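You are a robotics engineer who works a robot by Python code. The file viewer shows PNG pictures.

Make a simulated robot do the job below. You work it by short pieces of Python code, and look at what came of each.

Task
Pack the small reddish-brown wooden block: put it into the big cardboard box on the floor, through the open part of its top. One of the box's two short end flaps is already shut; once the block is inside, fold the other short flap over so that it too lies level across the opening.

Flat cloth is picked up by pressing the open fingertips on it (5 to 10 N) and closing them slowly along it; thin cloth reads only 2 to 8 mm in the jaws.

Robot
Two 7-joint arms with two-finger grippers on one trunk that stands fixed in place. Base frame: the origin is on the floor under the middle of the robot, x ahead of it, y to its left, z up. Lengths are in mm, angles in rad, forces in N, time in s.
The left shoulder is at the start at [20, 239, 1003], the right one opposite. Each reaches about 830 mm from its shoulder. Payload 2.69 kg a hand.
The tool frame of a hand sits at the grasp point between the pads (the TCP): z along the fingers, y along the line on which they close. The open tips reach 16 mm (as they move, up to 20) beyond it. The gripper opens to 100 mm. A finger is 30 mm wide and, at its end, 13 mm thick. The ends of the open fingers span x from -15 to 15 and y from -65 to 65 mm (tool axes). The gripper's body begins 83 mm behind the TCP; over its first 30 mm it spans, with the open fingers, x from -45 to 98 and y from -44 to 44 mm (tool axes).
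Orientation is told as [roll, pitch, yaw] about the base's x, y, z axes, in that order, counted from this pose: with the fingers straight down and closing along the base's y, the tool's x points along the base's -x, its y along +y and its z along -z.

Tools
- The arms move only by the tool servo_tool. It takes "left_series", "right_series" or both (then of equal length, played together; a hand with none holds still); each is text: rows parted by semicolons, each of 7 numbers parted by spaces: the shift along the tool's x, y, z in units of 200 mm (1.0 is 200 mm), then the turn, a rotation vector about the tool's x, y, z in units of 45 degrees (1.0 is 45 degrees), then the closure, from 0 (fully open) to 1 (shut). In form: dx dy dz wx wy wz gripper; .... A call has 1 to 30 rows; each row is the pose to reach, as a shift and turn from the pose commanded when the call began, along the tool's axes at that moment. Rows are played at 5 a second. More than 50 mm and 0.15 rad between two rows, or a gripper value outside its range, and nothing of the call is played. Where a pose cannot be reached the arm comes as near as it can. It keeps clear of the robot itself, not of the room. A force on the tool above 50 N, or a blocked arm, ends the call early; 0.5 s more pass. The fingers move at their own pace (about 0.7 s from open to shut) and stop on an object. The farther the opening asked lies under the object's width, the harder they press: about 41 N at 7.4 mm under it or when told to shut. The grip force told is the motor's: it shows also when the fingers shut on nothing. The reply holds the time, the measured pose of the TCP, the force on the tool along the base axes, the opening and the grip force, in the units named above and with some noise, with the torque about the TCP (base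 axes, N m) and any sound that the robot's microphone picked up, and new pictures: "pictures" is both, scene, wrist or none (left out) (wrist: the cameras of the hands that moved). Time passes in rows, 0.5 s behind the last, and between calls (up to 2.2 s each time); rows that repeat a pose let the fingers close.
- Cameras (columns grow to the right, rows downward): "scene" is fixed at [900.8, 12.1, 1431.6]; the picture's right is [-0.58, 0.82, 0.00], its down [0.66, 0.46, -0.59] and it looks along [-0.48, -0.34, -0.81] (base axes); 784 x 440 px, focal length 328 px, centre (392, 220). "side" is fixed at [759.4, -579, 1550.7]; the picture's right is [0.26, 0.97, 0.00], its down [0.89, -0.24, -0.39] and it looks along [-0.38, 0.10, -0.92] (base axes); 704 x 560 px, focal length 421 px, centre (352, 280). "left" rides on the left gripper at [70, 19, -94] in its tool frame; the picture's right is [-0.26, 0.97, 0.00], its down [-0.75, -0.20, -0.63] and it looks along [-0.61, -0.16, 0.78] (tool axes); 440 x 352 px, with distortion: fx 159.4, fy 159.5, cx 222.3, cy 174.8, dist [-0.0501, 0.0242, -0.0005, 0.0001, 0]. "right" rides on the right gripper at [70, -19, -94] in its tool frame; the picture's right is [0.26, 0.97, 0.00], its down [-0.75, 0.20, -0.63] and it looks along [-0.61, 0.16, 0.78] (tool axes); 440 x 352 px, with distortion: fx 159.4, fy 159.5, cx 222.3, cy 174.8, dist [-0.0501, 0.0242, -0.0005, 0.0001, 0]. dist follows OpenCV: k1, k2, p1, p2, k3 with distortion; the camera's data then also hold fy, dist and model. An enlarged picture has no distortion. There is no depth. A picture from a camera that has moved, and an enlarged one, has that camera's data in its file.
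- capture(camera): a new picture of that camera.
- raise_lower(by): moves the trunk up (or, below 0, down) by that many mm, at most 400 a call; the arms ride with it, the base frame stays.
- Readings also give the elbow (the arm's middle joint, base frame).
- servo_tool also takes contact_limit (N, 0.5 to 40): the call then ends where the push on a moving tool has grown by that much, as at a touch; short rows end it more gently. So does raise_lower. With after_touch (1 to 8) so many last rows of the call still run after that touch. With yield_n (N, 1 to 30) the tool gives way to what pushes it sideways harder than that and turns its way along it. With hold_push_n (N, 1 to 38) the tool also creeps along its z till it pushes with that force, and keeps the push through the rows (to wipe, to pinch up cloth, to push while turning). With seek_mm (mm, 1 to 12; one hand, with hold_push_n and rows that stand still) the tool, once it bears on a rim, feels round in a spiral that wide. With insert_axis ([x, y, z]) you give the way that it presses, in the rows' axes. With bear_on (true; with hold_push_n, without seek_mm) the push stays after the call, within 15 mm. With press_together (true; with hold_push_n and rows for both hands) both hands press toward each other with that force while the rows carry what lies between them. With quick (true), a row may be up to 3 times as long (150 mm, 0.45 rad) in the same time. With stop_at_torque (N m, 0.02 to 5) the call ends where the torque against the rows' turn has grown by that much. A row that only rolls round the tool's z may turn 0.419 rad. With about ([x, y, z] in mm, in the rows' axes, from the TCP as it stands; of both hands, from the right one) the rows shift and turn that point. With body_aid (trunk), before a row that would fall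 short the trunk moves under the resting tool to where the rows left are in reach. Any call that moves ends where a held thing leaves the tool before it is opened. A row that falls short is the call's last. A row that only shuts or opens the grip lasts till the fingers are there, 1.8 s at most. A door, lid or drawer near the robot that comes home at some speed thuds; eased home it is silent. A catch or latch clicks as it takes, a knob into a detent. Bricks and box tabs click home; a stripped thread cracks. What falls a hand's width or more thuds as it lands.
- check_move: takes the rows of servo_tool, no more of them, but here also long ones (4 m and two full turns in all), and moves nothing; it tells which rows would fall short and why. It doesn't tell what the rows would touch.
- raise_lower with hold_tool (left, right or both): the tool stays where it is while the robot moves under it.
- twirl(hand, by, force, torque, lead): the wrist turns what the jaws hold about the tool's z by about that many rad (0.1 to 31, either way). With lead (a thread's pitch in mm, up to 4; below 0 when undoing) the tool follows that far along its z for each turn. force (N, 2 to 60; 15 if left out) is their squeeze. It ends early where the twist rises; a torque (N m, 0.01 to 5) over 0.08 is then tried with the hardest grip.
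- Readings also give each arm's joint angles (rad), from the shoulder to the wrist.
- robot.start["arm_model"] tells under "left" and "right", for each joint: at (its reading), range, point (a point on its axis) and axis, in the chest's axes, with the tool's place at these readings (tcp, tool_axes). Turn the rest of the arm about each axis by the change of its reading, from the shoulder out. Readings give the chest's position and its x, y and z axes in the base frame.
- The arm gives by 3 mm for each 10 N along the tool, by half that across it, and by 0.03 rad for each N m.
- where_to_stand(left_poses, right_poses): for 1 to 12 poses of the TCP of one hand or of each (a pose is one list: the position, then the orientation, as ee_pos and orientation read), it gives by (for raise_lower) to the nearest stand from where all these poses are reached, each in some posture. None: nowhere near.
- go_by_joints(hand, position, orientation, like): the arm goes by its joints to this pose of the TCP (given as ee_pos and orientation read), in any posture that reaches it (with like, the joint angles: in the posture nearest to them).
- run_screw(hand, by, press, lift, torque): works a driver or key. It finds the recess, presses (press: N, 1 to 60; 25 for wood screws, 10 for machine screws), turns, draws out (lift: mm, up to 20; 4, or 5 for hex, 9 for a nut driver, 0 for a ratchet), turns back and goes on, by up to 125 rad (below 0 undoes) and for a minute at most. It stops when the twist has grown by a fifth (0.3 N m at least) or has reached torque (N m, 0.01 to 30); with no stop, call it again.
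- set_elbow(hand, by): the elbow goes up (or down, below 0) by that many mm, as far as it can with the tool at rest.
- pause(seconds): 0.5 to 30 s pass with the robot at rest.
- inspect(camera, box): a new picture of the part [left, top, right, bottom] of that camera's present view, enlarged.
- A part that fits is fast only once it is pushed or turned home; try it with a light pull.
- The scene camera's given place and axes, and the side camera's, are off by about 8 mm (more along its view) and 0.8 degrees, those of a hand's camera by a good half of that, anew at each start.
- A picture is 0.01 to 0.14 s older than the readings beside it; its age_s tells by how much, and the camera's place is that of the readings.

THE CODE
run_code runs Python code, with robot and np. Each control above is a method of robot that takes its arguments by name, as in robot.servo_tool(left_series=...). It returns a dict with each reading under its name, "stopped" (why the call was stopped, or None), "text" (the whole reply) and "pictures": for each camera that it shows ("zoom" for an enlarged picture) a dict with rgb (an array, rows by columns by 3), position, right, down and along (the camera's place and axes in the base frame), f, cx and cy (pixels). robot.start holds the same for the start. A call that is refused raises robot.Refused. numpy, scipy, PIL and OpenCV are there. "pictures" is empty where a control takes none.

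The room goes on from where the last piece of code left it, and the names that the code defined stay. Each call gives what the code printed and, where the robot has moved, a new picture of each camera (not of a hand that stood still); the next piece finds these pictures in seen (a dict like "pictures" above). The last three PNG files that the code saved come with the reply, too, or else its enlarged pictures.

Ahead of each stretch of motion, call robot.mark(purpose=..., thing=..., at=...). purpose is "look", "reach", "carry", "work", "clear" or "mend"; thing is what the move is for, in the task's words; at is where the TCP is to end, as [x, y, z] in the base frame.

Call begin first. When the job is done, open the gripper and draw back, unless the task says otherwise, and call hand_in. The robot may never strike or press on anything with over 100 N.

Request:
begin()

```text
The code runs in /workdir/runs/start0.
time: 0.0
left_ee_pos: [430.2, -31.8, 962.9]
left_orientation: [0.004, 0.0, 0.001]
left_wrist_force: [-0.2, 1.1, -0.4]
left_ft_torque: [0.04, 0.02, 0.01]
left_finger_gap: 99.9
left_grasp_force: 0.1
left_joint angles: [2.077, 0.117, 1.452, 1.443, 2.059, 1.581, -1.843]
left_elbow: [305.2, 247.5, 1157.1]
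right_ee_pos: [290.1, -317.6, 947.1]
right_orientation: [0.001, 0.013, -0.001]
right_wrist_force: [-0.3, 0.4, -0.6]
right_ft_torque: [0.03, -0.01, 0.05]
right_finger_gap: 100.2
right_grasp_force: 0.0
right_joint angles: [3.0, -0.386, -0.562, 2.313, 0.497, -0.974, -0.846]
right_elbow: [87.6, -131.8, 1302.2]
trunk travel left (down, up): [-230.0, 460.0]
chest position: [17.3, 0.7, 1003.4]
chest axes: [[0.9999, 0.0, -0.0172], [0.0, 1.0, 0.0], [0.0172, 0.0, 0.9999]]
at 0 s; pictures: scene, right, left, side
```

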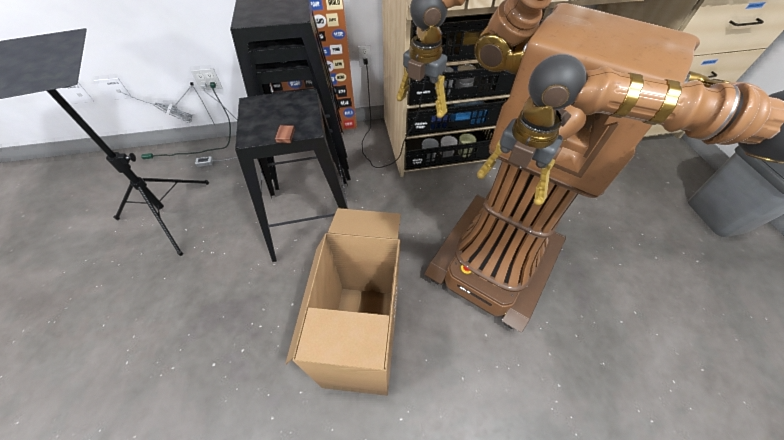

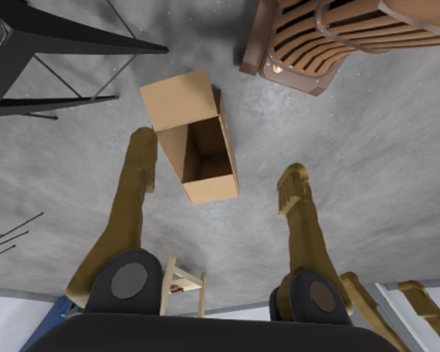

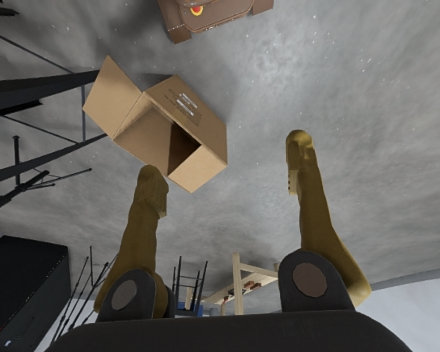

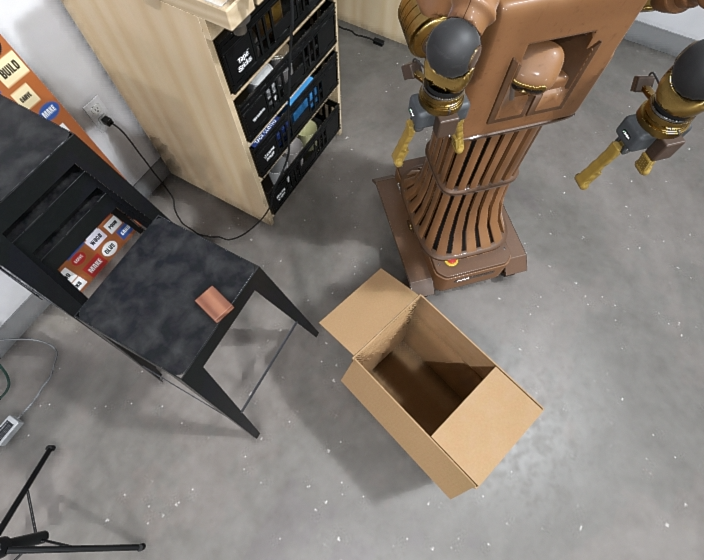

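```python
from PIL import Image
import cv2
S=robot.start
print(S.keys())
print(S['arm_model'])
for k,p in S['pictures'].items():
    print(k,{a:b for a,b in p.items() if a!='rgb'})
z1=robot.inspect(camera='side',box=[175,270,255,335])
z2=robot.inspect(camera='scene',box=[245,105,325,160])
for z in (z1,z2):
    p=z['pictures']['zoom']; print({a:b for a,b in p.items() if a!='rgb'},p['rgb'].shape)
```

```text
dict_keys(['stopped', 'text', 'time', 'left_ee_pos', 'left_orientation', 'left_wrist_force', 'left_ft_torque', 'left_finger_gap', 'left_grasp_force', 'left_joint angles', 'left_elbow', 'right_ee_pos', 'right_orientation', 'right_wrist_force', 'right_ft_torque', 'right_finger_gap', 'right_grasp_force', 'right_joint angles', 'right_elbow', 'trunk travel left (down, up)', 'chest position', 'chest axes', 'pictures', 'arm_model'])
{'left': {'at': [2.07729, 0.11711, 1.45159, 1.44269, 2.05896, 1.58127, -1.84307], 'range': [[-1.15192, 2.96706], [-0.40143, 2.56563], [-2.56563, 2.56563], [0.03491, 2.51327], [-2.86234, 2.86234], [-2.00713, 2.00713], [-3.00197, 3.00197]], 'point': [[2.7, 169.8, 0.5], [2.7, 238.8, 0.5], [85.9, 250.1, 48.5], [284.7, 247.3, 159.3], [334.9, 162.8, 175.8], [389.3, -32.1, 179.6], [391.2, -32.1, 124.6]], 'axis': [[0.0, -1.0, 0.0], [-0.5001, 0.0, 0.866], [-0.86, -0.1168, -0.4967], [0.4845, 0.1181, -0.8668], [-0.2685, 0.9631, -0.0189], [0.9625, 0.269, 0.0335], [-0.0346, -0.001, 0.9994]], 'slides': [False, False, False, False, False, False, False], 'tcp': [396.3, -31.9, -25.3], 'tool_axes': [[-0.9994, -0.0001, -0.0346], [-0.0001, 1.0, 0.001], [0.0346, 0.001, -0.9994]]}, 'right': {'at': [3.00022, -0.38502, -0.56235, 2.31221, 0.49655, -0.97302, -0.84666], 'range': [[-1.15192, 2.96706], [-0.40143, 2.56563], [-2.56563, 2.56563], [0.03491, 2.51327], [-2.86234,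 2.86234], [-2.00713, 2.00713], [-3.00197, 3.00197]], 'point': [[2.7, -169.8, 0.5], [2.7, -238.8, 0.5], [13.8, -202.5, 89.4], [65.3, -132.3, 299.7], [138.4, -192.9, 269.1], [251.7, -317.9, 157.5], [252.9, -317.8, 102.5]], 'axis': [[0.0, -1.0, 0.0], [0.9923, 0.0, -0.1238], [0.1147, 0.3756, 0.9197], [0.4897, 0.7841, -0.3813], [0.5599, -0.6181, -0.5518], [-0.749, -0.6623, -0.0182], [0.0223, 0.0022, -0.9997]], 'slides': [False, False, False, False, False, False, False], 'tcp': [256.2, -317.5, -47.5], 'tool_axes': [[-0.9998, 0.0002, -0.0223], [0.0001, 1.0, 0.0022], [0.0223, 0.0022, -0.9997]]}}
scene {'position': array([ 900.8,   12.1, 1431.6]), 'right': array([-0.5759,  0.8175,  0.    ]), 'down': array([ 0.6587,  0.464 , -0.5923]), 'along': array([-0.4843, -0.3411, -0.8057]), 'f': 328.0, 'cx': 392.0, 'cy': 220.0, 'age_s': 0.085}
right {'position': array([ 219.8, -337.6, 1041.6]), 'right': array([-0.2568,  0.9664,  0.0062]), 'down': array([0.7593, 0.1977, 0.62  ]), 'along': array([ 0.5979,  0.164 , -0.7846]), 'f': 159.4, 'cx': 222.3, 'cy': 174.8, 'fy': 159.5, 'dist': array([-0.0501,  0.0242, -0.0005,  0.0001,  0.    ]), 'model': 'radial', 'age_s': 0.094}
left {'position': array([ 360. ,  -12. , 1056.9]), 'right': array([0.2563, 0.9666, 0.001 ]), 'down': array([ 0.7511, -0.1998,  0.6292]), 'along': array([ 0.6083, -0.1605, -0.7772]), 'f': 159.4, 'cx': 222.3, 'cy': 174.8, 'fy': 159.5, 'dist': array([-0.0501,  0.0242, -0.0005,  0.0001,  0.    ]), 'model': 'radial', 'age_s': 0.098}
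side {'position': array([ 759.4, -579. , 1550.7]), 'right': array([0.2592, 0.9658, 0.    ]), 'down': array([ 0.8873, -0.2381, -0.3949]), 'along': array([-0.3814,  0.1024, -0.9187]), 'f': 420.7, 'cx': 352.0, 'cy': 280.0, 'age_s': 0.088}
{'position': array([ 759.4, -579. , 1550.7]), 'right': array([0.2592, 0.9658, 0.    ]), 'down': array([ 0.8873, -0.2381, -0.3949]), 'along': array([-0.3814,  0.1024, -0.9187]), 'f': 3624.1, 'cx': 1532.3, 'cy': 86.2, 'age_s': 0.088} (560, 704, 3)
{'position': array([ 900.8,   12.1, 1431.6]), 'right': array([-0.5759,  0.8175,  0.    ]), 'down': array([ 0.6587,  0.464 , -0.5923]), 'along': array([-0.4843, -0.3411, -0.8057]), 'f': 2624.2, 'cx': 1248.0, 'cy': 920.0, 'age_s': 0.085} (440, 784, 3)
at 0 s; pictures: 002_zoom.png, 003_zoom.png
```

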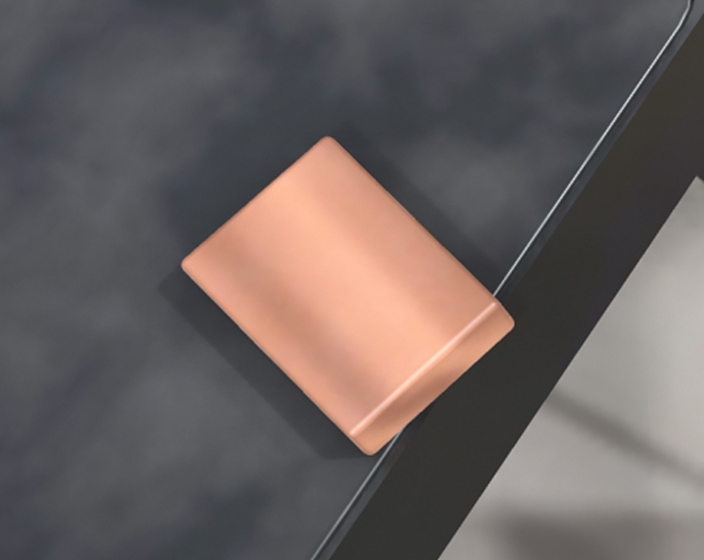

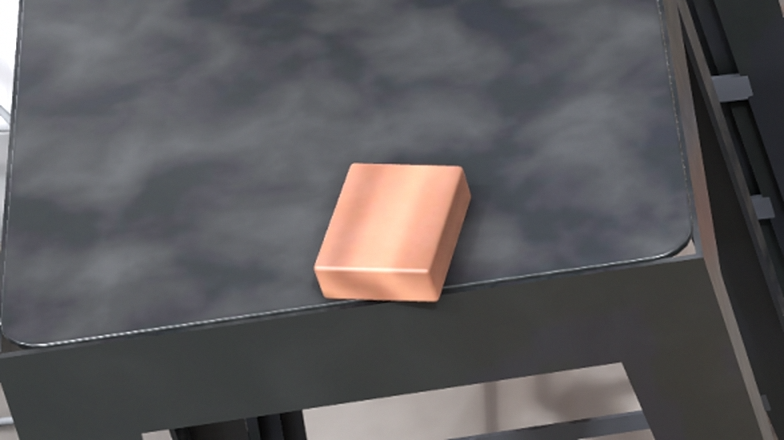

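```python
np.set_printoptions(precision=1,suppress=True)
def ray(p,uv):
    u,v=uv
    if 'dist' in p and p['dist'] is not None:
        K=np.array([[p['f'],0,p['cx']],[0,p.get('fy',p['f']),p['cy']],[0,0,1.]])
        x,y=cv2.undistortPointsIter(np.array([[[u,v]]],float),K,np.array(p['dist']),None,None,(3,100,1e-9))[0,0]
    else:
        x,y=(u-p['cx'])/p['f'],(v-p['cy'])/p['f']
    d=x*np.array(p['right'])+y*np.array(p['down'])+np.array(p['along'])
    return np.array(p['position'],float),d/np.linalg.norm(d)
def tri(*obs):
    A=np.zeros((3,3));b=np.zeros(3);R=[ray(*o) for o in obs]
    for o,d in R:
        M=np.eye(3)-np.outer(d,d);A+=M;b+=M@o
    X=np.linalg.solve(A,b)
    return X,np.array([np.linalg.norm(np.cross(X-o,d)) for o,d in R])
def onz(p,uv,z):
    o,d=ray(p,uv);return o+d*(z-o[2])/d[2]
def proj(p,X):
    X=np.atleast_2d(np.array(X,float))-np.array(p['position'])
    c=X@np.array([p['right'],p['down'],p['along']]).T
    K=np.array([[p['f'],0,p['cx']],[0,p.get('fy',p['f']),p['cy']],[0,0,1.]])
    d=np.array(p['dist']) if 'dist' in p and p['dist'] is not None else np.zeros(5)
    return cv2.projectPoints(c,np.zeros(3),np.zeros(3),K,d)[0][:,0]
a=z1['pictures']['zoom'];b=z2['pictures']['zoom']
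BL=[]
for n,u,v in [('A',(329,134),(462,166)),('B',(180,265),(352,163)),('C',(351,435),(314,268)),('D',(497,301),(430,271)),('Cb',(370,457),(324,298)),('Db',(516,324),(438,302))]:
    X,e=tri((a,u),(b,v));print(n,X,e);BL.append(X)
BL=np.array(BL)
print(BL[:4].mean(0),[np.linalg.norm(BL[i]-BL[(i+1)%4]) for i in range(4)])
z3=robot.inspect(camera='side',box=[290,255,570,510])
z4=robot.inspect(camera='scene',box=[260,200,430,400])
z5=robot.inspect(camera='left',box=[70,45,240,200])
```

```text
A [ 355.9 -773.5  737.2] [2.1 2.1]
B [ 380.7 -812.5  737.2] [2. 2.]
C [ 433.1 -779.6  733.9] [1.4 1.4]
D [ 407.3 -741.5  732.5] [2.2 2.2]
Cb [ 433.6 -779.7  718.7] [1.6 1.6]
Db [ 408.2 -740.9  717.6] [2. 2.]
[ 394.2 -776.8  735.2] [np.float64(46.19891057671322), np.float64(61.96631022177798), np.float64(46.08479337692019), np.float64(60.76610538780043)]
at 0 s; pictures: 004_zoom.png, 005_zoom.png, 006_zoom.png
```

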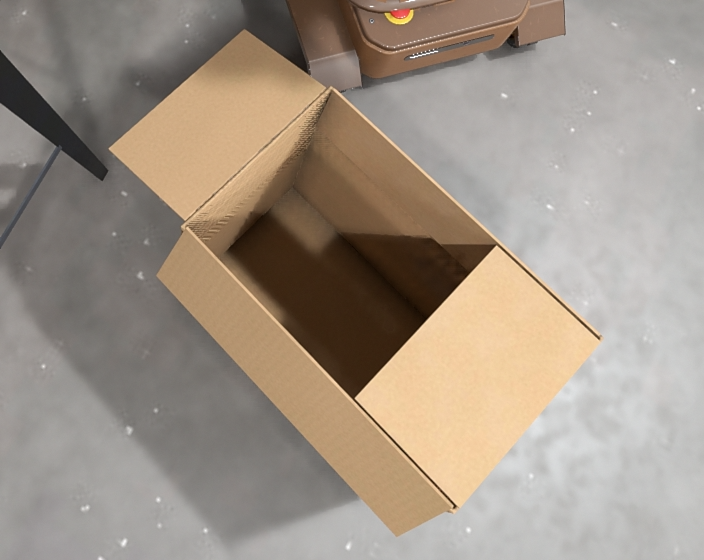

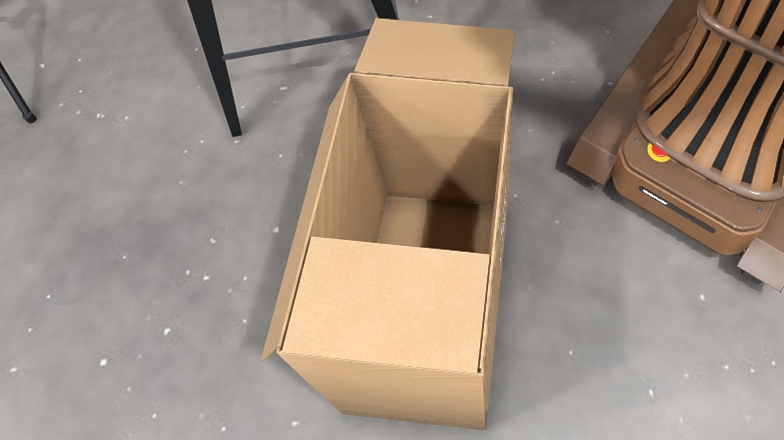

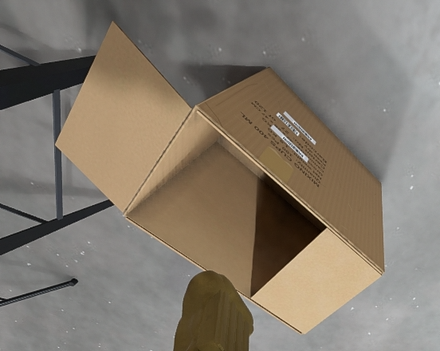

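```python
a=z3['pictures']['zoom'];b=z4['pictures']['zoom'];c=z5['pictures']['zoom']
P={}
for n,u,v,w in [('hingeNear',(332,88),(513,88),(195,106)),('hingeFar',(184,228),(351,73),(125,216)),
 ('tipNear',(245,29),(515,30),(112,21)),('tipFar',(109,149),(376,18),(55,145)),
 ('endNear',(602,338),(484,375),(382,274)),('endFar',(453,512),(279,351),(304,335)),
 ('shutNear',(497,245),(489,254),(327,228)),('shutFar',(355,399),(311,237),(251,297)),
 ('longA',(157,274),(330,107),None),('longB',(397,536),(261,361),None),
 ('botEndNear',None,(486,430),(382,185))]:
    obs=[(p,x) for p,x in ((a,u),(b,v),(c,w)) if x is not None]
    X,e=tri(*obs);P[n]=X
    print(n,X,e, tri(*obs[:2])[0])
for m,n in [('hingeNear','hingeFar'),('hingeNear','tipNear'),('hingeFar','tipFar'),('endNear','shutNear'),('endFar','shutFar'),('hingeNear','endNear'),('hingeNear','shutNear')]:
    print(m,n,np.linalg.norm(P[m]-P[n]))
z6=robot.inspect(camera='right',box=[125,55,255,215])
z7=robot.inspect(camera='scene',box=[315,200,415,260])
z8=robot.inspect(camera='side',box=[310,260,440,380])
```

```text
hingeNear [ 403.3 -296.7  499.1] [ 9.7 16.1 12.2] [ 418.3 -301.6  533. ]
hingeFar [ 524.5 -517.1  495.9] [ 7.8 17.6 13.2] [ 535.1 -514.8  533.7]
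tipNear [ 284.6 -369.4  460. ] [ 8.1 19.  14.9] [ 305.  -373.1  500.2]
tipFar [ 397.  -579.7  454.2] [ 7.6 19.8 14.8] [ 414.4 -574.4  499.3]
endNear [ 758.7 -103.6  497.8] [ 9.5 10.1  6.8] [ 761.1 -109.6  517.4]
endFar [ 880.6 -322.5  493.7] [ 6.1 12.1 10.9] [ 878.9 -327.   513.1]
shutNear [ 635.  -177.7  501.8] [ 9.1 14.2 11.4] [ 641.9 -185.5  531.6]
shutFar [ 750.8 -387.6  494. ] [ 7.3 14.3 11.2] [ 753.5 -389.3  525. ]
longA [ 561.2 -555.   436. ] [2.7 2.7] [ 561.2 -555.   436. ]
longB [ 897.5 -372.   418.1] [4.4 4.4] [ 897.5 -372.   418.1]
botEndNear [749.9 -99.7  73. ] [13.5 13.5] [749.9 -99.7  73. ]
hingeNear hingeFar 251.5889795718631
hingeNear tipNear 144.56606590790196
hingeFar tipFar 148.00275974046315
endNear shutNear 144.25574532783506
endFar shutFar 145.21287708679392
hingeNear endNear 404.49025842512935
hingeNear shutNear 260.5022276345494
at 0 s; pictures: 007_zoom.png, 008_zoom.png, 009_zoom.png
```

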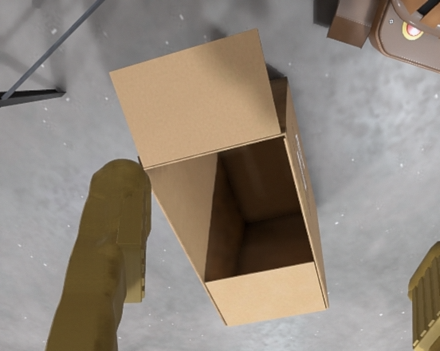

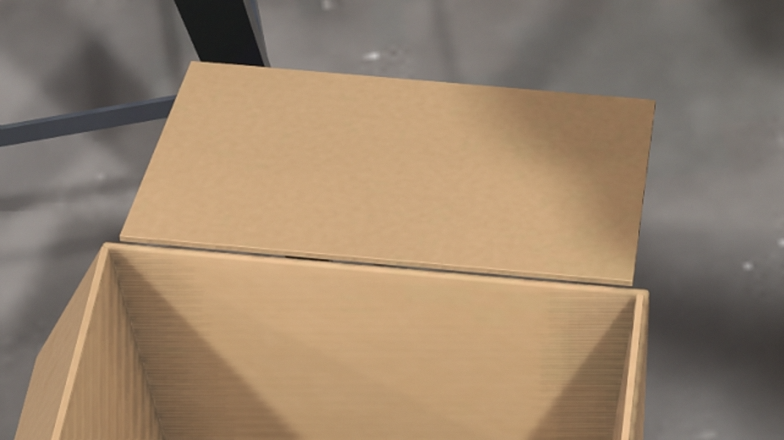

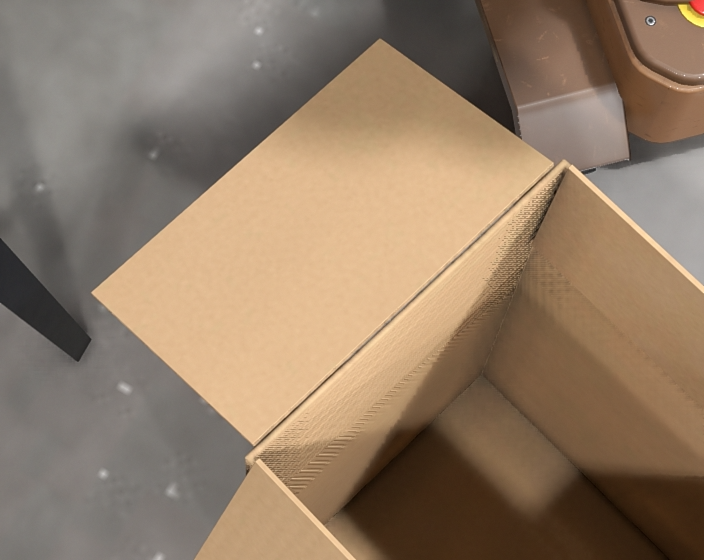

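```python
z9=robot.inspect(camera='side',box=[375,85,485,180])
z10=robot.inspect(camera='side',box=[565,105,685,200])
z11=robot.inspect(camera='scene',box=[465,120,575,215])
```

```text
at 0 s; pictures: 010_zoom.png, 011_zoom.png, 012_zoom.png
```

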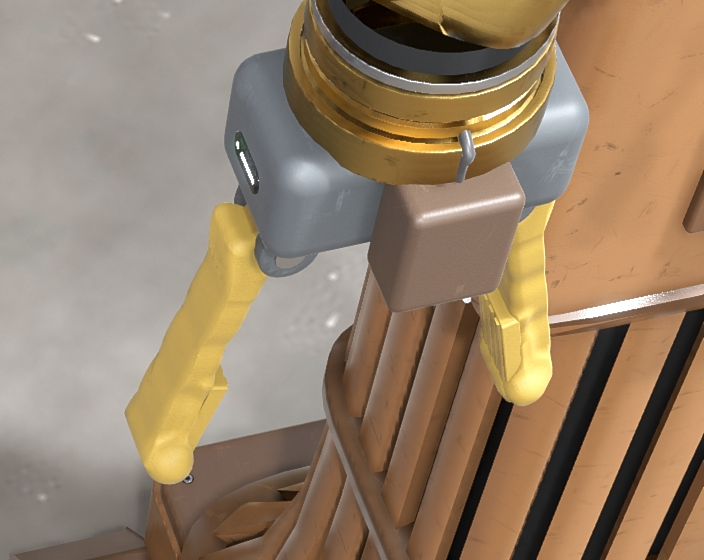

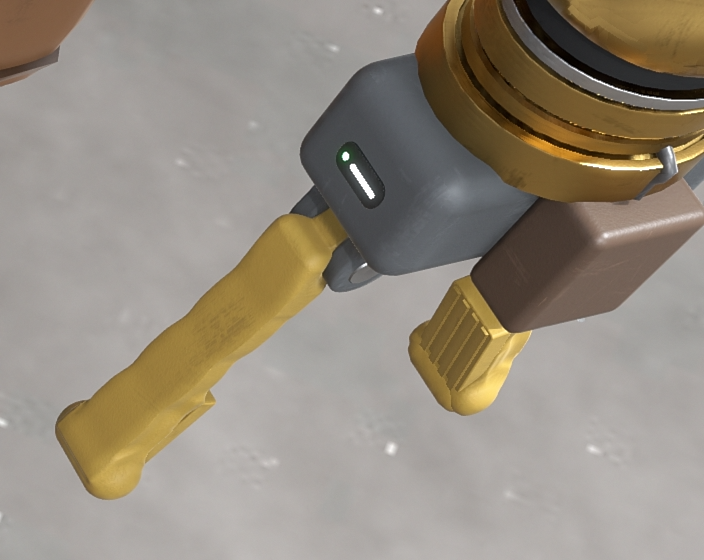

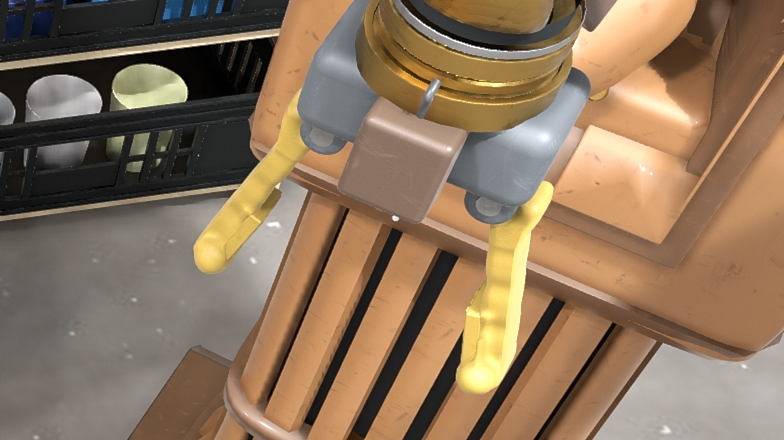

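```python
z12=robot.inspect(camera='scene',box=[380,50,470,125])
z13=robot.inspect(camera='scene',box=[410,230,560,340])
z14=robot.inspect(camera='side',box=[390,210,540,310])
```

```text
at 0 s; pictures: 013_zoom.png, 014_zoom.png, 015_zoom.png
```

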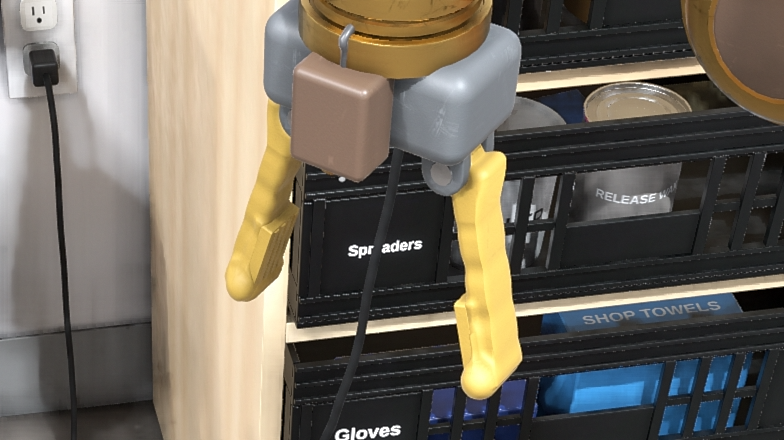

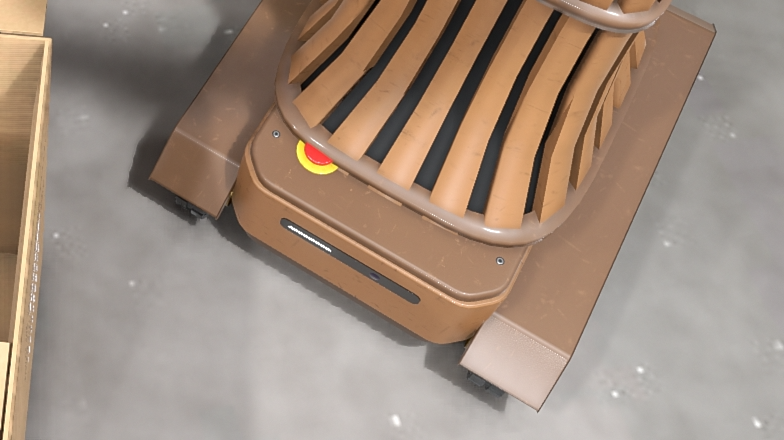

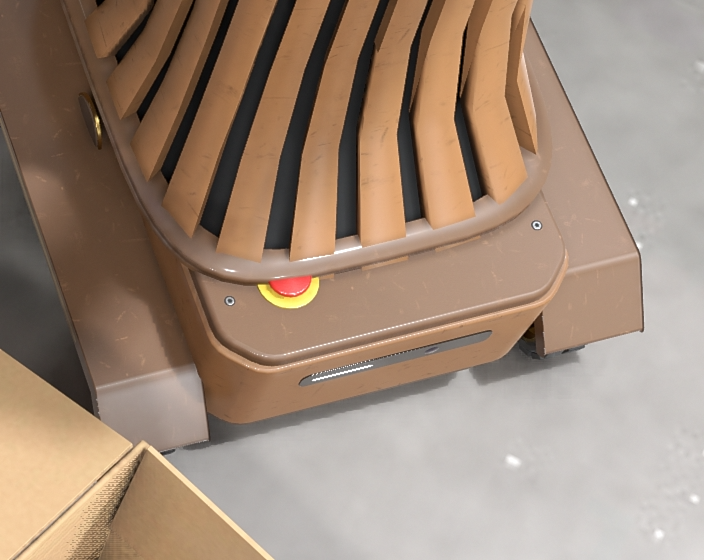

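```python
z15=robot.inspect(camera='right',box=[230,30,330,110])
z16=robot.inspect(camera='left',box=[150,0,280,70])
z17=robot.inspect(camera='right',box=[80,20,190,120])
```

```text
at 0 s; pictures: 016_zoom.png, 017_zoom.png, 018_zoom.png
```

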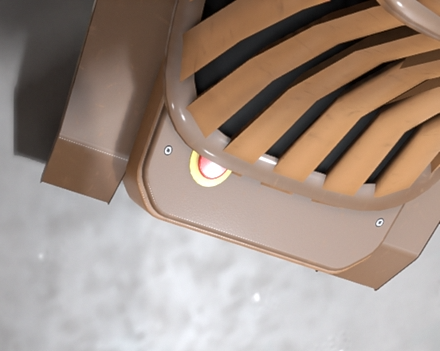

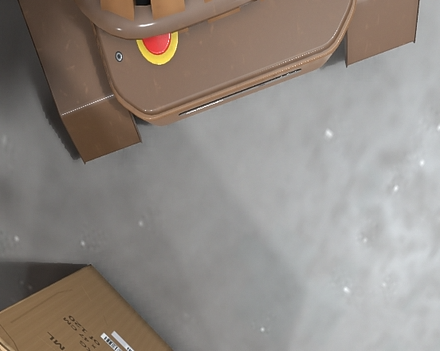

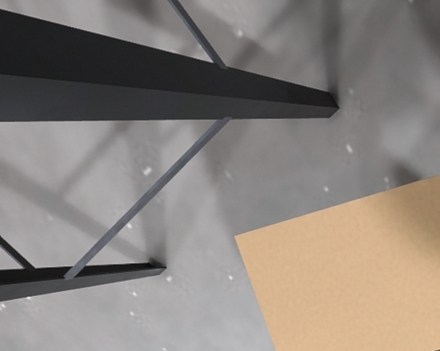

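```python
from scipy.optimize import least_squares
from scipy.spatial.transform import Rotation as Rot
R0=np.diag([-1.,1,-1])
def Rof(o): return Rot.from_euler('xyz',o).as_matrix()@R0
def Oof(R): return Rot.from_matrix(R@R0).as_euler('xyz')
Z={i:globals()['z%d'%i]['pictures']['zoom'] for i in range(1,18)}
CAM={1:'side',2:'scene',3:'side',4:'scene',5:'left',6:'right',7:'scene',8:'side',9:'side',10:'side',11:'scene',12:'scene',13:'scene',14:'side',15:'right',16:'left',17:'right'}
OBS={
'screwR':{13:(276,134),14:(230,300),15:(168,150),16:(119,57)},
'screwL':{13:(500,261),14:(537,225),15:(380,222)},
'speck':{13:(396,421),14:(513,461),15:(256,297),16:(329,133)},
'bR':{13:(149,180),15:(41,182),16:(84,162)},
'bL':{13:(538,411),14:(644,331),16:(415,42)},
'fR-':{9:(168,461),12:(243,284)},'fR+':{9:(524,381),12:(480,381)},
'fL-':{10:(110,470),11:(211,256)},'fL+':{10:(469,388),11:(478,372)},
'tipNear':{7:(655,100),8:(380,39),5:(112,21),6:(257,28)},
'tipFar':{7:(191,61),8:(92,292),5:(55,145),6:(110,73)},
'hingeNear':{7:(648,290),8:(565,160),5:(196,106),6:(286,135)},
'hingeFar':{7:(104,243),8:(247,458),5:(125,216)},
'endNear':{3:(602,338),4:(484,375),5:(382,274),6:(327,308)},
'endFar':{3:(453,512),4:(279,351),5:(304,335),6:(226,326)},
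'shutNear':{3:(497,245),4:(489,254),5:(327,228),6:(312,263)},
'shutFar':{3:(355,399),4:(311,237),5:(251,297),6:(206,283)},
'A':{1:(329,134),2:(462,166)},'B':{1:(180,265),2:(352,163)},'C':{1:(351,435),2:(314,268)},'D':{1:(497,301),2:(430,271)},
'Cb':{1:(370,457),2:(324,298)},'Db':{1:(516,324),2:(438,302)},
}
cams=['side','scene','left','right']
def corr(p,c):
    q=dict(p);M=np.array([p['right'],p['down'],p['along']]).T
    q['position']=np.array(p['position'])+M@c[:3]
    M2=M@Rot.from_rotvec(c[3:]).as_matrix()
    q['right'],q['down'],q['along']=M2.T
    return q
def BA():
    names=list(OBS)
    X0=np.array([tri(*[(Z[i],uv) for i,uv in OBS[n].items()])[0] for n in names])
    def unpack(x):
        return dict(zip(cams,x[:24].reshape(4,6))),x[24:27],dict(zip(names,x[27:].reshape(-1,3)))
    def res(x,show=False):
        C,ball,X=unpack(x);r=[]
        for k,c in C.items():
            s=1 if k in('side','scene') else .55
            r+=list(c[:3]/(np.array([5,5,9])*s))+list(c[3:]/(0.009*s))
        ZZ={i:corr(Z[i],C[CAM[i]]) for i in Z}
        for n in names:
            for i,uv in OBS[n].items():
                e=proj(ZZ[i],X[n])[0]-uv
                r+=list(e/(4 if n[0]=='f' else 1.5))
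                if show and np.abs(e).max()>2.5: print(n,i,e)
        r+=list((ball-[-8.5,58,9.5])/2)
        for h,H in (('right','R'),('left','L')):
            for s,sg in (('-',-1),('+',1)):
                r+=list((np.array(S[h+'_ee_pos'])+Rof(S[h+'_orientation'])@(ball*[1,sg,1])-X['f'+H+s])/1.)
        r.append(X['speck'][2])
        for m,n in(('screwR','screwL'),('bR','bL')):
            r+=list((X[m]*[1,-1,1]-X[n])/1.5)
        zs=np.array([X[n][2] for n in('hingeNear','hingeFar','endNear','endFar')]);r+=list((zs-zs.mean())/1.5)
        zs=np.array([X[n][2] for n in'ABCD']);r+=list((zs-zs.mean())/.5)
        return np.array(r)
    x0=np.r_[np.zeros(24),-8.5,58,9.5,X0.ravel()]
    s=least_squares(res,x0,x_scale='jac');print(s.cost);res(s.x,True)
    return unpack(s.x)
C,ball,X=BA()
for k,c in C.items():print(k,c[:3],np.degrees(c[3:]))
print(ball)
for k,v in X.items():print(k,v)
```

```text
17.735156828543396
fL- 10 [-0.8  3.1]
fL- 11 [2.7 0. ]
fL+ 11 [-0.   3.5]
side [-0.1 -4.  -3.4] [-0.1 -0.5 -0.1]
scene [-3.   7.6 -3.3] [-0.9  0.8  0.5]
left [-0.8 -2.  -1.4] [ 0.2 -0.2 -0.1]
right [ 0.  -0.4  2.4] [-0.1 -0.  -0. ]
[-8.8 57.9  8.1]
screwR [ 213.  -125.2  197.1]
screwL [212.7 125.  197. ]
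speck [336.  120.4  -0.1]
bR [ 279.5 -229.9   82.1]
bL [279.5 230.   82.5]
fR- [ 299.1 -375.4  938.5]
fR+ [ 299.1 -259.6  938.8]
fL- [438.8 -89.7 954.9]
fL+ [438.7  26.  955.4]
tipNear [ 273.9 -371.8  429.4]
tipFar [ 390.7 -585.   430.7]
hingeNear [ 396.9 -296.3  474.5]
hingeFar [ 520.6 -523.   474.4]
endNear [763.3 -98.8 474.2]
endFar [ 885.1 -323.7  474.3]
shutNear [ 636.7 -175.4  479.8]
shutFar [ 753.3 -388.3  476.4]
A [ 324.8 -797.6  679.8]
B [ 351.2 -839.4  679.6]
C [ 408.7 -802.6  679.6]
D [ 382.2 -761.5  679.5]
Cb [ 409.3 -802.8  663.3]
Db [ 382.8 -761.2  662.8]
at 0 s; pictures: none, as the robot has not moved
```

```python
ZZ={i:corr(Z[i],C[CAM[i]]) for i in Z}
Xp,e=tri((ZZ[10],(214,403)),(ZZ[11],(279,192)))
print('pad top',Rof(S['left_orientation']).T@(Xp-S['left_ee_pos']),e)
Xp,e=tri((ZZ[9],(227,385)),(ZZ[12],(275,233)))
print('pad top',Rof(S['right_orientation']).T@(Xp-S['right_ee_pos']),e)
z18=robot.inspect(camera='side',box=[40,190,340,450])
z19=robot.inspect(camera='scene',box=[200,70,380,270])
z20=robot.inspect(camera='scene',box=[480,30,784,215])
```

```text
pad top [ -8.2 -44.2 -30.4] [6.6 6.6]
pad top [ -9.4 -42.4 -21.3] [0. 0.]
at 0 s; pictures: 019_zoom.png, 020_zoom.png, 021_zoom.png
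```

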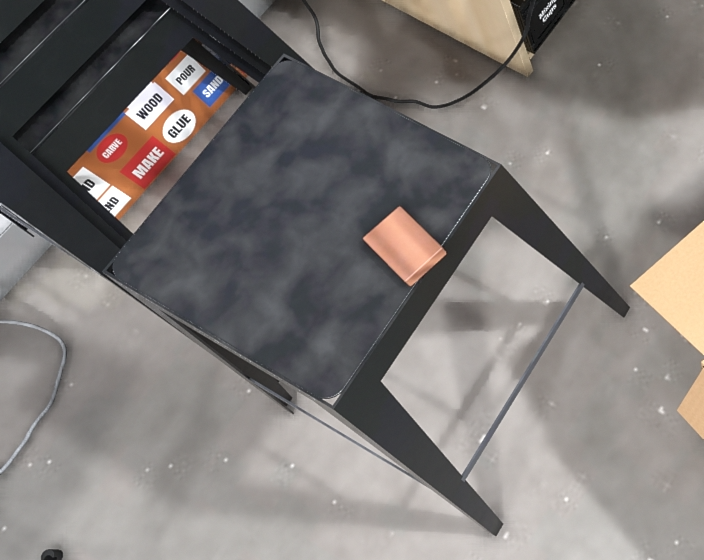

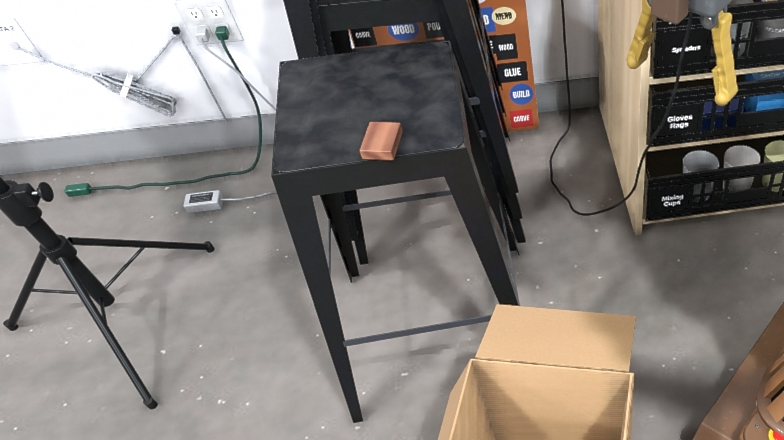

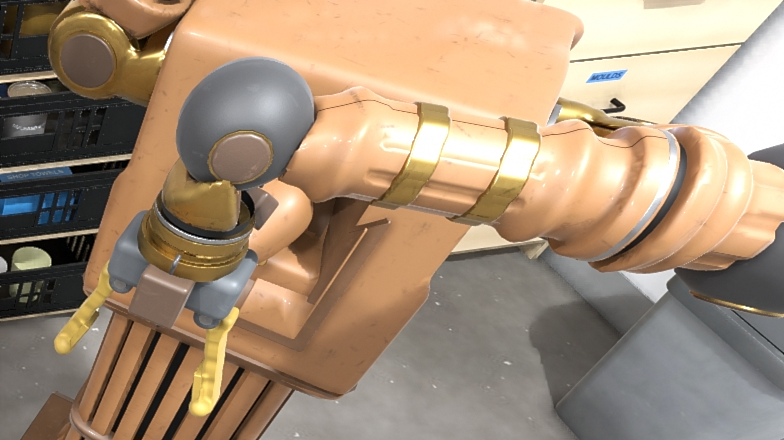

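```python
for i,k in((18,'side'),(19,'scene'),(20,'scene')):
    Z[i]=globals()['z%d'%i]['pictures']['zoom'];CAM[i]=k;ZZ[i]=corr(Z[i],C[k])
ST={}
for n,u,v in [('c1',(500,165),(468,148)),('c2',(335,407),(272,174)),('c3',(106,271),(280,62)),('c4',(283,55),(449,41)),('foot2',(499,536),(357,422)),('bar2',(463,480),(345,344))]:
    ST[n],e=tri((ZZ[18],u),(ZZ[19],v));print(n,ST[n],e)
print('foot1',onz(ZZ[18],(626,318),0),onz(ZZ[17],(339,108),0))
print('shelf corner',tri((ZZ[18],(530,75)),(ZZ[19],(638,233))))
RL=Rof(S['left_orientation']);RR=Rof(S['right_orientation'])
for u,v in [((603,238),(372,125)),((520,331),(340,190))]:
    Xp,e=tri((ZZ[10],u),(ZZ[11],v));print('brown box',RL.T@(Xp-S['left_ee_pos']),e)
for u,v in [((418,215),(300,68)),((520,195),(366,93)),((395,310),(292,155))]:
    Xp,e=tri((ZZ[9],u),(ZZ[12],v));print('brown box R',RR.T@(Xp-S['right_ee_pos']),e)
AM=S['arm_model']
def fk(h,q,chest,axes=None):
    m=AM[h];R=np.eye(3);t=np.zeros(3);pts=[]
    for i in range(7):
        p=np.array(m['point'][i]);a=np.array(m['axis'][i]);a=a/np.linalg.norm(a)
        pts.append(R@p+t)
        Ri=Rot.from_rotvec(a*(q[i]-m['at'][i])).as_matrix()
        t=R@(p-Ri@p)+t;R=R@Ri
    A=np.array(S['chest axes'] if axes is None else axes).T
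    return A@(R@np.array(m['tcp'])+t)+chest,A@R@np.array(m['tool_axes']).T,np.array(pts)@A.T+chest
for h in('left','right'):
    p,R,pts=fk(h,S[h+'_joint angles'],np.array(S['chest position']));print(p,S[h+'_ee_pos'],np.degrees(Oof(R)));print(pts)
p,R,pts=fk('left',S['left_joint angles'],np.array(S['chest position']))
for pt,w in((pts[5],135),(pts[5]*.6+pts[4]*.4,108),(pts[4],150)):
    print(proj(ZZ[20],pt),w*((pt-ZZ[20]['position'])@ZZ[20]['along'])/ZZ[20]['f'])
```

```text
c1 [ 291.4 -690.7  655.7] [1.3 1.3]
c2 [ 513.3 -889.4  665.2] [0.2 0.2]
c3 [  311.7 -1106.8   663.5] [0.2 0.2]
c4 [  90.9 -909.5  659.6] [0.4 0.4]
foot2 [ 603. -884.    7.] [3.8 3.8]
bar2 [ 546.2 -870.7  258.2] [0.9 0.9]
foot1 [ 306.5 -608.3    0. ] [ 289.6 -598.8    0. ]
shelf corner (array([-221.3, -680.4,   11.7]), array([3.3, 3.3]))
brown box [ -43.3  -12.2 -115.3] [1. 1.]
brown box [-45.7 -14.  -85.2] [0.3 0.3]
brown box R [ -42.5  -13.4 -116.1] [0.2 0.2]
brown box R [ -42.7   14.3 -115.8] [0.2 0.2]
brown box R [-44.6 -14.1 -83.5] [0.2 0.2]
[413.  -31.4 971.2] [430.2, -31.8, 962.9] [ 0. -1. -0.]
[[  20.   170.5 1003.9]
 [  20.   239.5 1003.9]
 [ 104.   250.8 1050.4]
 [ 304.8  248.  1157.7]
 [ 355.2  163.4 1173.3]
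 [ 409.5  -31.5 1176.2]
 [ 410.5  -31.5 1121.2]]
[ 272.3 -316.5  951.3] [290.1, -317.6, 947.1] [ 0.2 -0.2 -0.1]
[[  20.  -169.1 1003.9]
 [  20.  -238.1 1003.9]
 [  32.7 -201.7 1092.5]
 [  87.8 -131.3 1301.8]
 [ 160.3 -191.9 1269.9]
 [ 271.6 -316.9 1156.4]
 [ 271.8 -316.8 1101.3]]
[[260.8  98.3]] 79.94591576193581
[[406.8 125.8]] 62.0474961993741
[[643.5 170.3]] 82.19950220015598
at 0 s; pictures: none, as the robot has not moved
```

```python
TILT=Rot.from_rotvec([0,0.0172,0]).as_matrix()
def FK(q,dz=0,h='right'):
    ch=np.array(S['chest position'])+np.array([0.0172,0,1])*dz
    p,R,pts=fk(h,q,ch);return TILT@p,TILT@R,pts@TILT.T
LIM=np.array(AM['right']['range'])
def tool(yaw,tilt):
    # fingers lean by tilt (deg) from straight down toward the heading yaw (deg)
    return Rof([0,-np.radians(tilt),np.radians(yaw)])
def IK(p,R,q0,dz=0,w=3.):
    q0=np.clip(q0,LIM[:,0]+.021,LIM[:,1]-.021)
    def r(q):
        a,b,_=FK(q,dz);return np.r_[a-p,300*Rot.from_matrix(b@R.T).as_rotvec(),w*(q-q0)]
    s=least_squares(r,q0,bounds=(LIM[:,0]+.02,LIM[:,1]-.02));return s.x,np.linalg.norm(s.fun[:6])
from scipy.interpolate import CubicSpline,PchipInterpolator
from scipy.spatial.transform import Slerp
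def timed(Ps,Rs,vmax=42,wmax=.125,ramp=2.5):
    # dense path -> rows with eased ends
    Ps=np.array(Ps);ds=np.maximum(np.linalg.norm(np.diff(Ps,axis=0),axis=1)/vmax,(Rs[:-1].inv()*Rs[1:]).magnitude()/wmax)+1e-9
    s=np.r_[0,np.cumsum(ds)];L=s[-1]
    n=1
    while True:
        k=np.arange(n)+.5;v=np.minimum(1,np.minimum(k,n-k)/ramp+.1)
        if v.sum()>=L:break
        n+=1
    t=np.minimum(np.cumsum(v)/v.sum()*L,L)
    return np.array([np.interp(t,s,Ps[:,i]) for i in range(3)]).T,Slerp(s,Rs)(t).as_matrix()
def path(wps,**k):
    Ps=np.array([w[0] for w in wps],float);Rs=Rot.from_matrix(np.array([w[1] for w in wps]))
    s=np.r_[0,np.cumsum(np.linalg.norm(np.diff(Ps,axis=0),axis=1)+1e-3)];t=np.linspace(0,s[-1],300)
    return timed(PchipInterpolator(s,Ps)(t),Slerp(s,Rs)(t),**k)
def rows(p0,Rb,Ps,Rs,g):
    g=np.broadcast_to(g,len(Ps))
    return '; '.join(' '.join('%.5f'%x for x in np.r_[Rb.T@(p-p0)/200,Rot.from_matrix(Rb.T@R).as_rotvec()/(np.pi/4),gg]) for p,R,gg in zip(Ps,Rs,g))
def pose(r): return np.array(r['right_ee_pos'],float),Rof(r['right_orientation'])
top=np.mean([X[k] for k in 'ABCD'],0);la=X['D']+X['C']-X['A']-X['B'];byaw=np.degrees(np.arctan2(la[1],la[0]))-90
print(top,byaw)
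Rg=tool(byaw,20)
pg=np.r_[top[:2],674.5]-Rg[:,2]*11
pre=pg-Rg[:,2]*75
p0,Rb=pose(S)
Ps,Rs=path([(p0,Rb),(np.array([335,-620,880.]),tool(byaw*.7,15)),(pre,Rg)])
print(len(Ps),pg,pre)
q=np.array(S['right_joint angles'])
for p,R in list(zip(Ps,Rs))+[(pg,Rg)]:
    q,e=IK(p,R,q);print(p,np.round(q,2).tolist(),round(e,1),FK(q)[2][3])
qg=q
ser=rows(p0,Rb,Ps,Rs,0)
print(robot.check_move(right_series=ser+'; '+rows(p0,Rb,[(pre+pg)/2,pg],[Rg,Rg],0))['text'])
for z in (30,150,190,210,230,260):
    print(z,robot.where_to_stand(right_poses=[[520,-330,z,0,0,-0.3]])['text'])
```

```text
[ 366.8 -800.3  679.6] -57.62862891769646
15 [ 364.7 -797.1  684.8] [ 351.  -775.4  755.3]
[ 292.1 -329.4  947. ] [2.95, -0.38, -0.63, 2.29, 0.52, -0.98, -0.89] 3.2 [ 124.9 -134.2 1297.1]
[ 296.6 -356.8  945.8] [2.92, -0.33, -0.69, 2.27, 0.51, -0.94, -0.88] 0.0 [ 133.3 -150.3 1299.8]
[ 303.  -395.8  942. ] [2.87, -0.25, -0.77, 2.22, 0.51, -0.89, -0.88] 0.0 [ 149.  -179.3 1301.4]
[ 309.1 -434.6  935.9] [2.82, -0.16, -0.84, 2.16, 0.52, -0.84, -0.87] 0.0 [ 163.5 -209.2 1300.1]
[ 315.  -473.   927.6] [2.77, -0.07, -0.9, 2.09, 0.54, -0.8, -0.86] 0.0 [ 176.4 -239.6 1295.6]
[ 320.6 -511.   917.5] [2.73, 0.03, -0.94, 2.02, 0.56, -0.76, -0.84] 0.0 [ 187.8 -270.  1288.2]
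[ 325.9 -548.6  905.8] [2.68, 0.12, -0.97, 1.94, 0.59, -0.72, -0.81] 0.0 [ 197.6 -300.  1277.7]
[ 330.8 -585.9  892.9] [2.64, 0.21, -0.99, 1.86, 0.63, -0.69, -0.78] 0.0 [ 205.9 -329.  1264.3]
[ 335.3 -622.8  878.9] [2.59, 0.3, -1.0, 1.76, 0.66, -0.66, -0.74] 0.0 [ 213.2 -356.6 1247.8]
[ 339.4 -657.9  860.9] [2.52, 0.39, -1.0, 1.65, 0.68, -0.65, -0.7] 0.0 [ 222.4 -382.7 1226.1]
[ 342.9 -690.3  838.1] [2.44, 0.48, -0.98, 1.54, 0.71, -0.64, -0.67] 0.0 [ 230.3 -407.5 1200.5]
[ 346.1 -720.3  812.3] [2.35, 0.56, -0.96, 1.42, 0.73, -0.63, -0.62] 0.0 [ 236.6 -430.2 1171.1]
[ 348.7 -748.5  784.4] [2.25, 0.64, -0.92, 1.29, 0.75, -0.62, -0.56] 0.0 [ 241.1 -450.6 1137.9]
[ 350.4 -767.4  764.1] [2.16, 0.7, -0.88, 1.18, 0.77, -0.63, -0.52] 0.0 [ 242.8 -463.4 1112. ]
[ 351.  -775.4  755.3] [2.11, 0.72, -0.86, 1.13, 0.77, -0.63, -0.49] 0.0 [ 243.  -468.6 1100.1]
[ 364.7 -797.1  684.8] [1.78, 0.83, -0.68, 0.83, 0.82, -0.67, -0.41] 0.1 [ 241.6 -488.7 1019. ]
every row is in reach
30 by: None
150 by: None
190 by: None
210 by: None
230 by: None
260 by: None
at 0 s; pictures: scene, side
```

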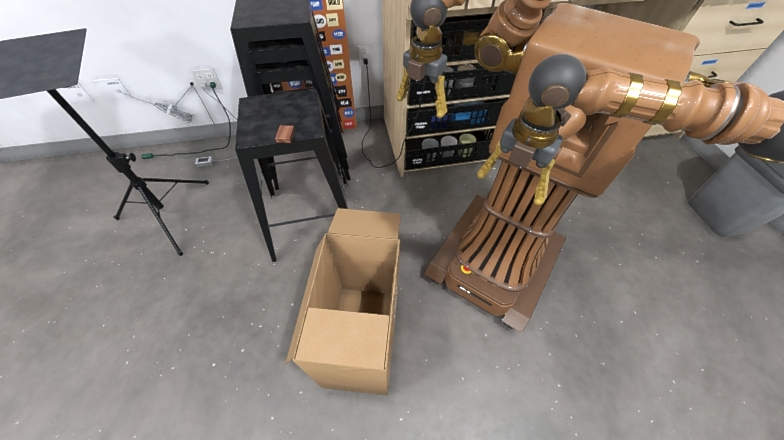

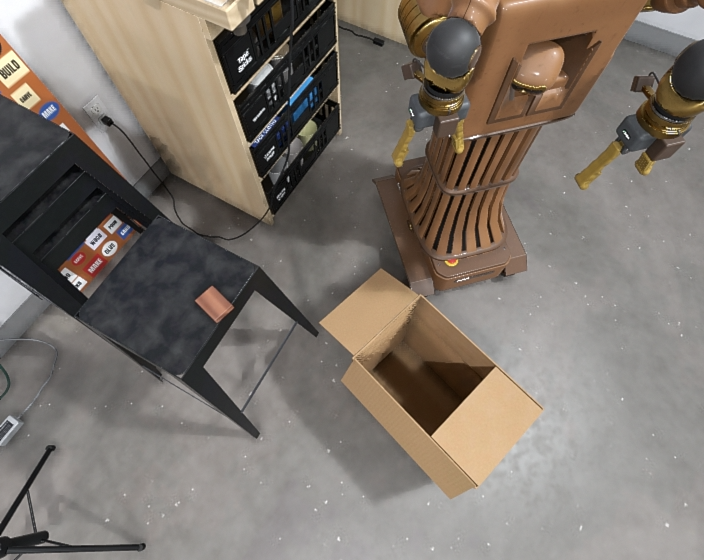

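```python
for z in (280,300,330,360,400,450,520):
    print(z,robot.where_to_stand(right_poses=[[520,-330,z,0,0,-0.3]])['text'])
H=(X['hingeNear']+X['hingeFar'])/2
U=X['endNear']+X['endFar']-X['hingeNear']-X['hingeFar'];U[2]=0;U/=np.linalg.norm(U);V=np.array([U[1],-U[0],0]);W=np.array([0,0,1.])
uy=np.degrees(np.arctan2(U[1],U[0]))
def B2W(u,v,z): return np.r_[H[:2],0]+u*U+v*V+z*W
def W2B(p): 
    d=np.array(p)-np.r_[H[:2],0];return np.array([d@U,d@V,d@W]).T
for k in('hingeNear','hingeFar','endNear','endFar','tipNear','tipFar','shutNear','shutFar'):print(k,W2B(X[k]))
for k in ST:print(k,W2B(ST[k]))
print('shoulder',W2B(FK(qg,-230)[2][1]))
for uu,zz,t in((-125,400,60),(0,600,50),(120,480,20)):
    print(robot.where_to_stand(right_poses=[list(B2W(uu,-30,zz))+list(Oof(tool(uy,t)))])['text'])
for z in(200,230,260,300):
    q,e=IK(np.array([520,-330,z]),tool(-17,0),qg,-230);print(z,np.round(q,2).tolist(),e,W2B(FK(q,-230)[2][[3,5]]))
```

```text
280 by: None
300 by: -200.0
330 by: -200.0
360 by: -200.0
400 by: -200.0
450 by: -200.0
520 by: -200.0
hingeNear [  -0.3 -129.1  474.5]
hingeFar [  0.3 129.1 474.4]
endNear [ 416.  -127.9  474.2]
endFar [415.6 127.9 474.3]
tipNear [-144.5 -121.5  429.4]
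tipFar [-143.5  121.6  430.7]
shutNear [ 268.1 -120.9  479.8]
shutFar [269.  121.8 476.4]
c1 [-281.2  167.2  655.7]
c2 [-181.   447.7  665.2]
c3 [-461.8  542.5  663.5]
c4 [-561.8  263.8  659.6]
foot2 [-99.6 485.7   7. ]
bar2 [-143.2  446.9  258.2]
shoulder [-295.6 -355.6  773.5]
by: -200.0
by: 0.0
by: -200.0
200 [1.1, 0.05, -0.58, 0.37, 0.79, -0.79, -0.06] 0.2782141876655548 [[ -72.7 -197.5  599.9]
 [  91.6  -40.9  405.2]]
230 [1.28, -0.0, -0.49, 0.7, 0.78, -0.69, -0.19] 0.05080660053596331 [[ -38.8 -200.9  651.2]
 [  91.8  -40.8  435.1]]
260 [1.41, -0.02, -0.44, 0.87, 0.77, -0.65, -0.25] 0.028097501822258755 [[ -23.9 -200.8  689.6]
 [  91.9  -40.8  465.1]]
300 [1.55, -0.03, -0.41, 1.05, 0.75, -0.62, -0.3] 0.03128142166200355 [[ -13.7 -201.4  734.1]
 [  91.9  -40.7  505.1]]
at 0 s; pictures: scene, side
```

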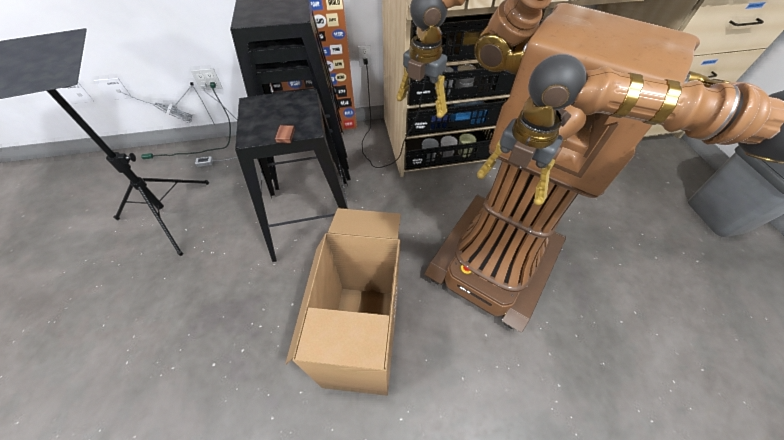

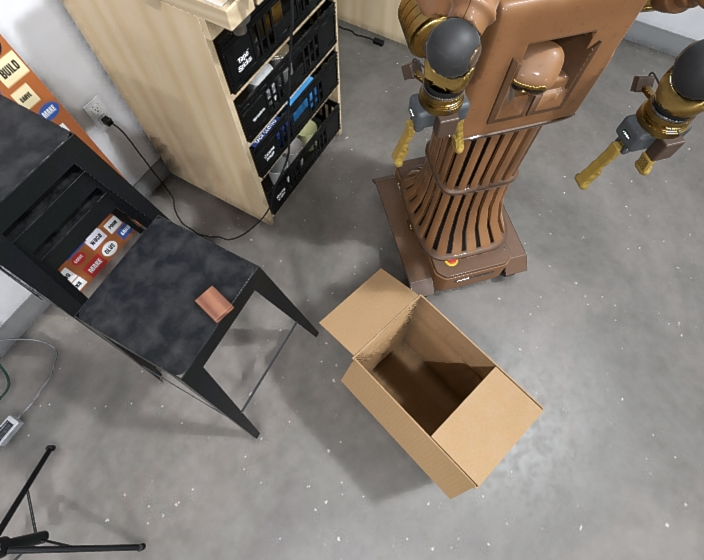

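```python
def show(r):
    print('stopped',r['stopped'],'t',r['time'])
    for k in ('right_ee_pos','right_orientation','right_wrist_force','right_ft_torque','right_finger_gap','right_grasp_force','right_joint angles','right_elbow','chest position','trunk travel left (down, up)'):
        print(k,np.round(r[k],3).tolist())
robot.mark(purpose='reach',thing='small reddish-brown wooden block',at=pg.tolist())
r=robot.servo_tool(right_series=ser,pictures='wrist');print(r['text'])
cmd=(pre.copy(),Rg.copy())
pc=r['pictures']['right'];uv=proj(corr(pc,C['right']),[X[k] for k in 'ABCD']);print(uv)
m=uv.mean(0)
z21=robot.inspect(camera='right',box=[int(m[0]-70),int(m[1]-56),int(m[0]+70),int(m[1]+56)])
z22=robot.inspect(camera='scene',box=[235,75,335,160])
```

```text
time: 4.5
left_ee_pos: [430.4, -31.1, 962.2]
left_orientation: [0.004, 0.0, 0.001]
left_wrist_force: [0.1, -0.2, 0.8]
left_ft_torque: [0.01, 0.01, -0.01]
left_finger_gap: 99.9
left_grasp_force: 0.0
left_joint angles: [2.075, 0.12, 1.45, 1.447, 2.058, 1.58, -1.841]
left_elbow: [306.5, 246.7, 1156.7]
right_ee_pos: [351.9, -774.0, 752.9]
right_orientation: [0.004, -0.347, -1.001]
right_wrist_force: [0.3, 0.6, -0.7]
right_ft_torque: [-0.02, -0.01, 0.01]
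right_finger_gap: 100.2
right_grasp_force: 0.0
right_joint angles: [2.126, 0.731, -0.848, 1.141, 0.747, -0.62, -0.485]
right_elbow: [221.9, -470.0, 1108.0]
right joints allow a turn about the tool's z of: [3.665, -3.491]
trunk travel left (down, up): [-230.0, 460.0]
chest position: [17.4, -0.1, 1002.7]
chest axes: [[0.9999, 0.0001, -0.0173], [-0.0001, 1.0, 0.0002], [0.0173, -0.0002, 0.9999]]
[[193.  102.9]
 [189.2 137.4]
 [241.7 149.7]
 [257.5 120.6]]
at 4 s; pictures: scene, right, side, 042_zoom.png, 043_zoom.png
```

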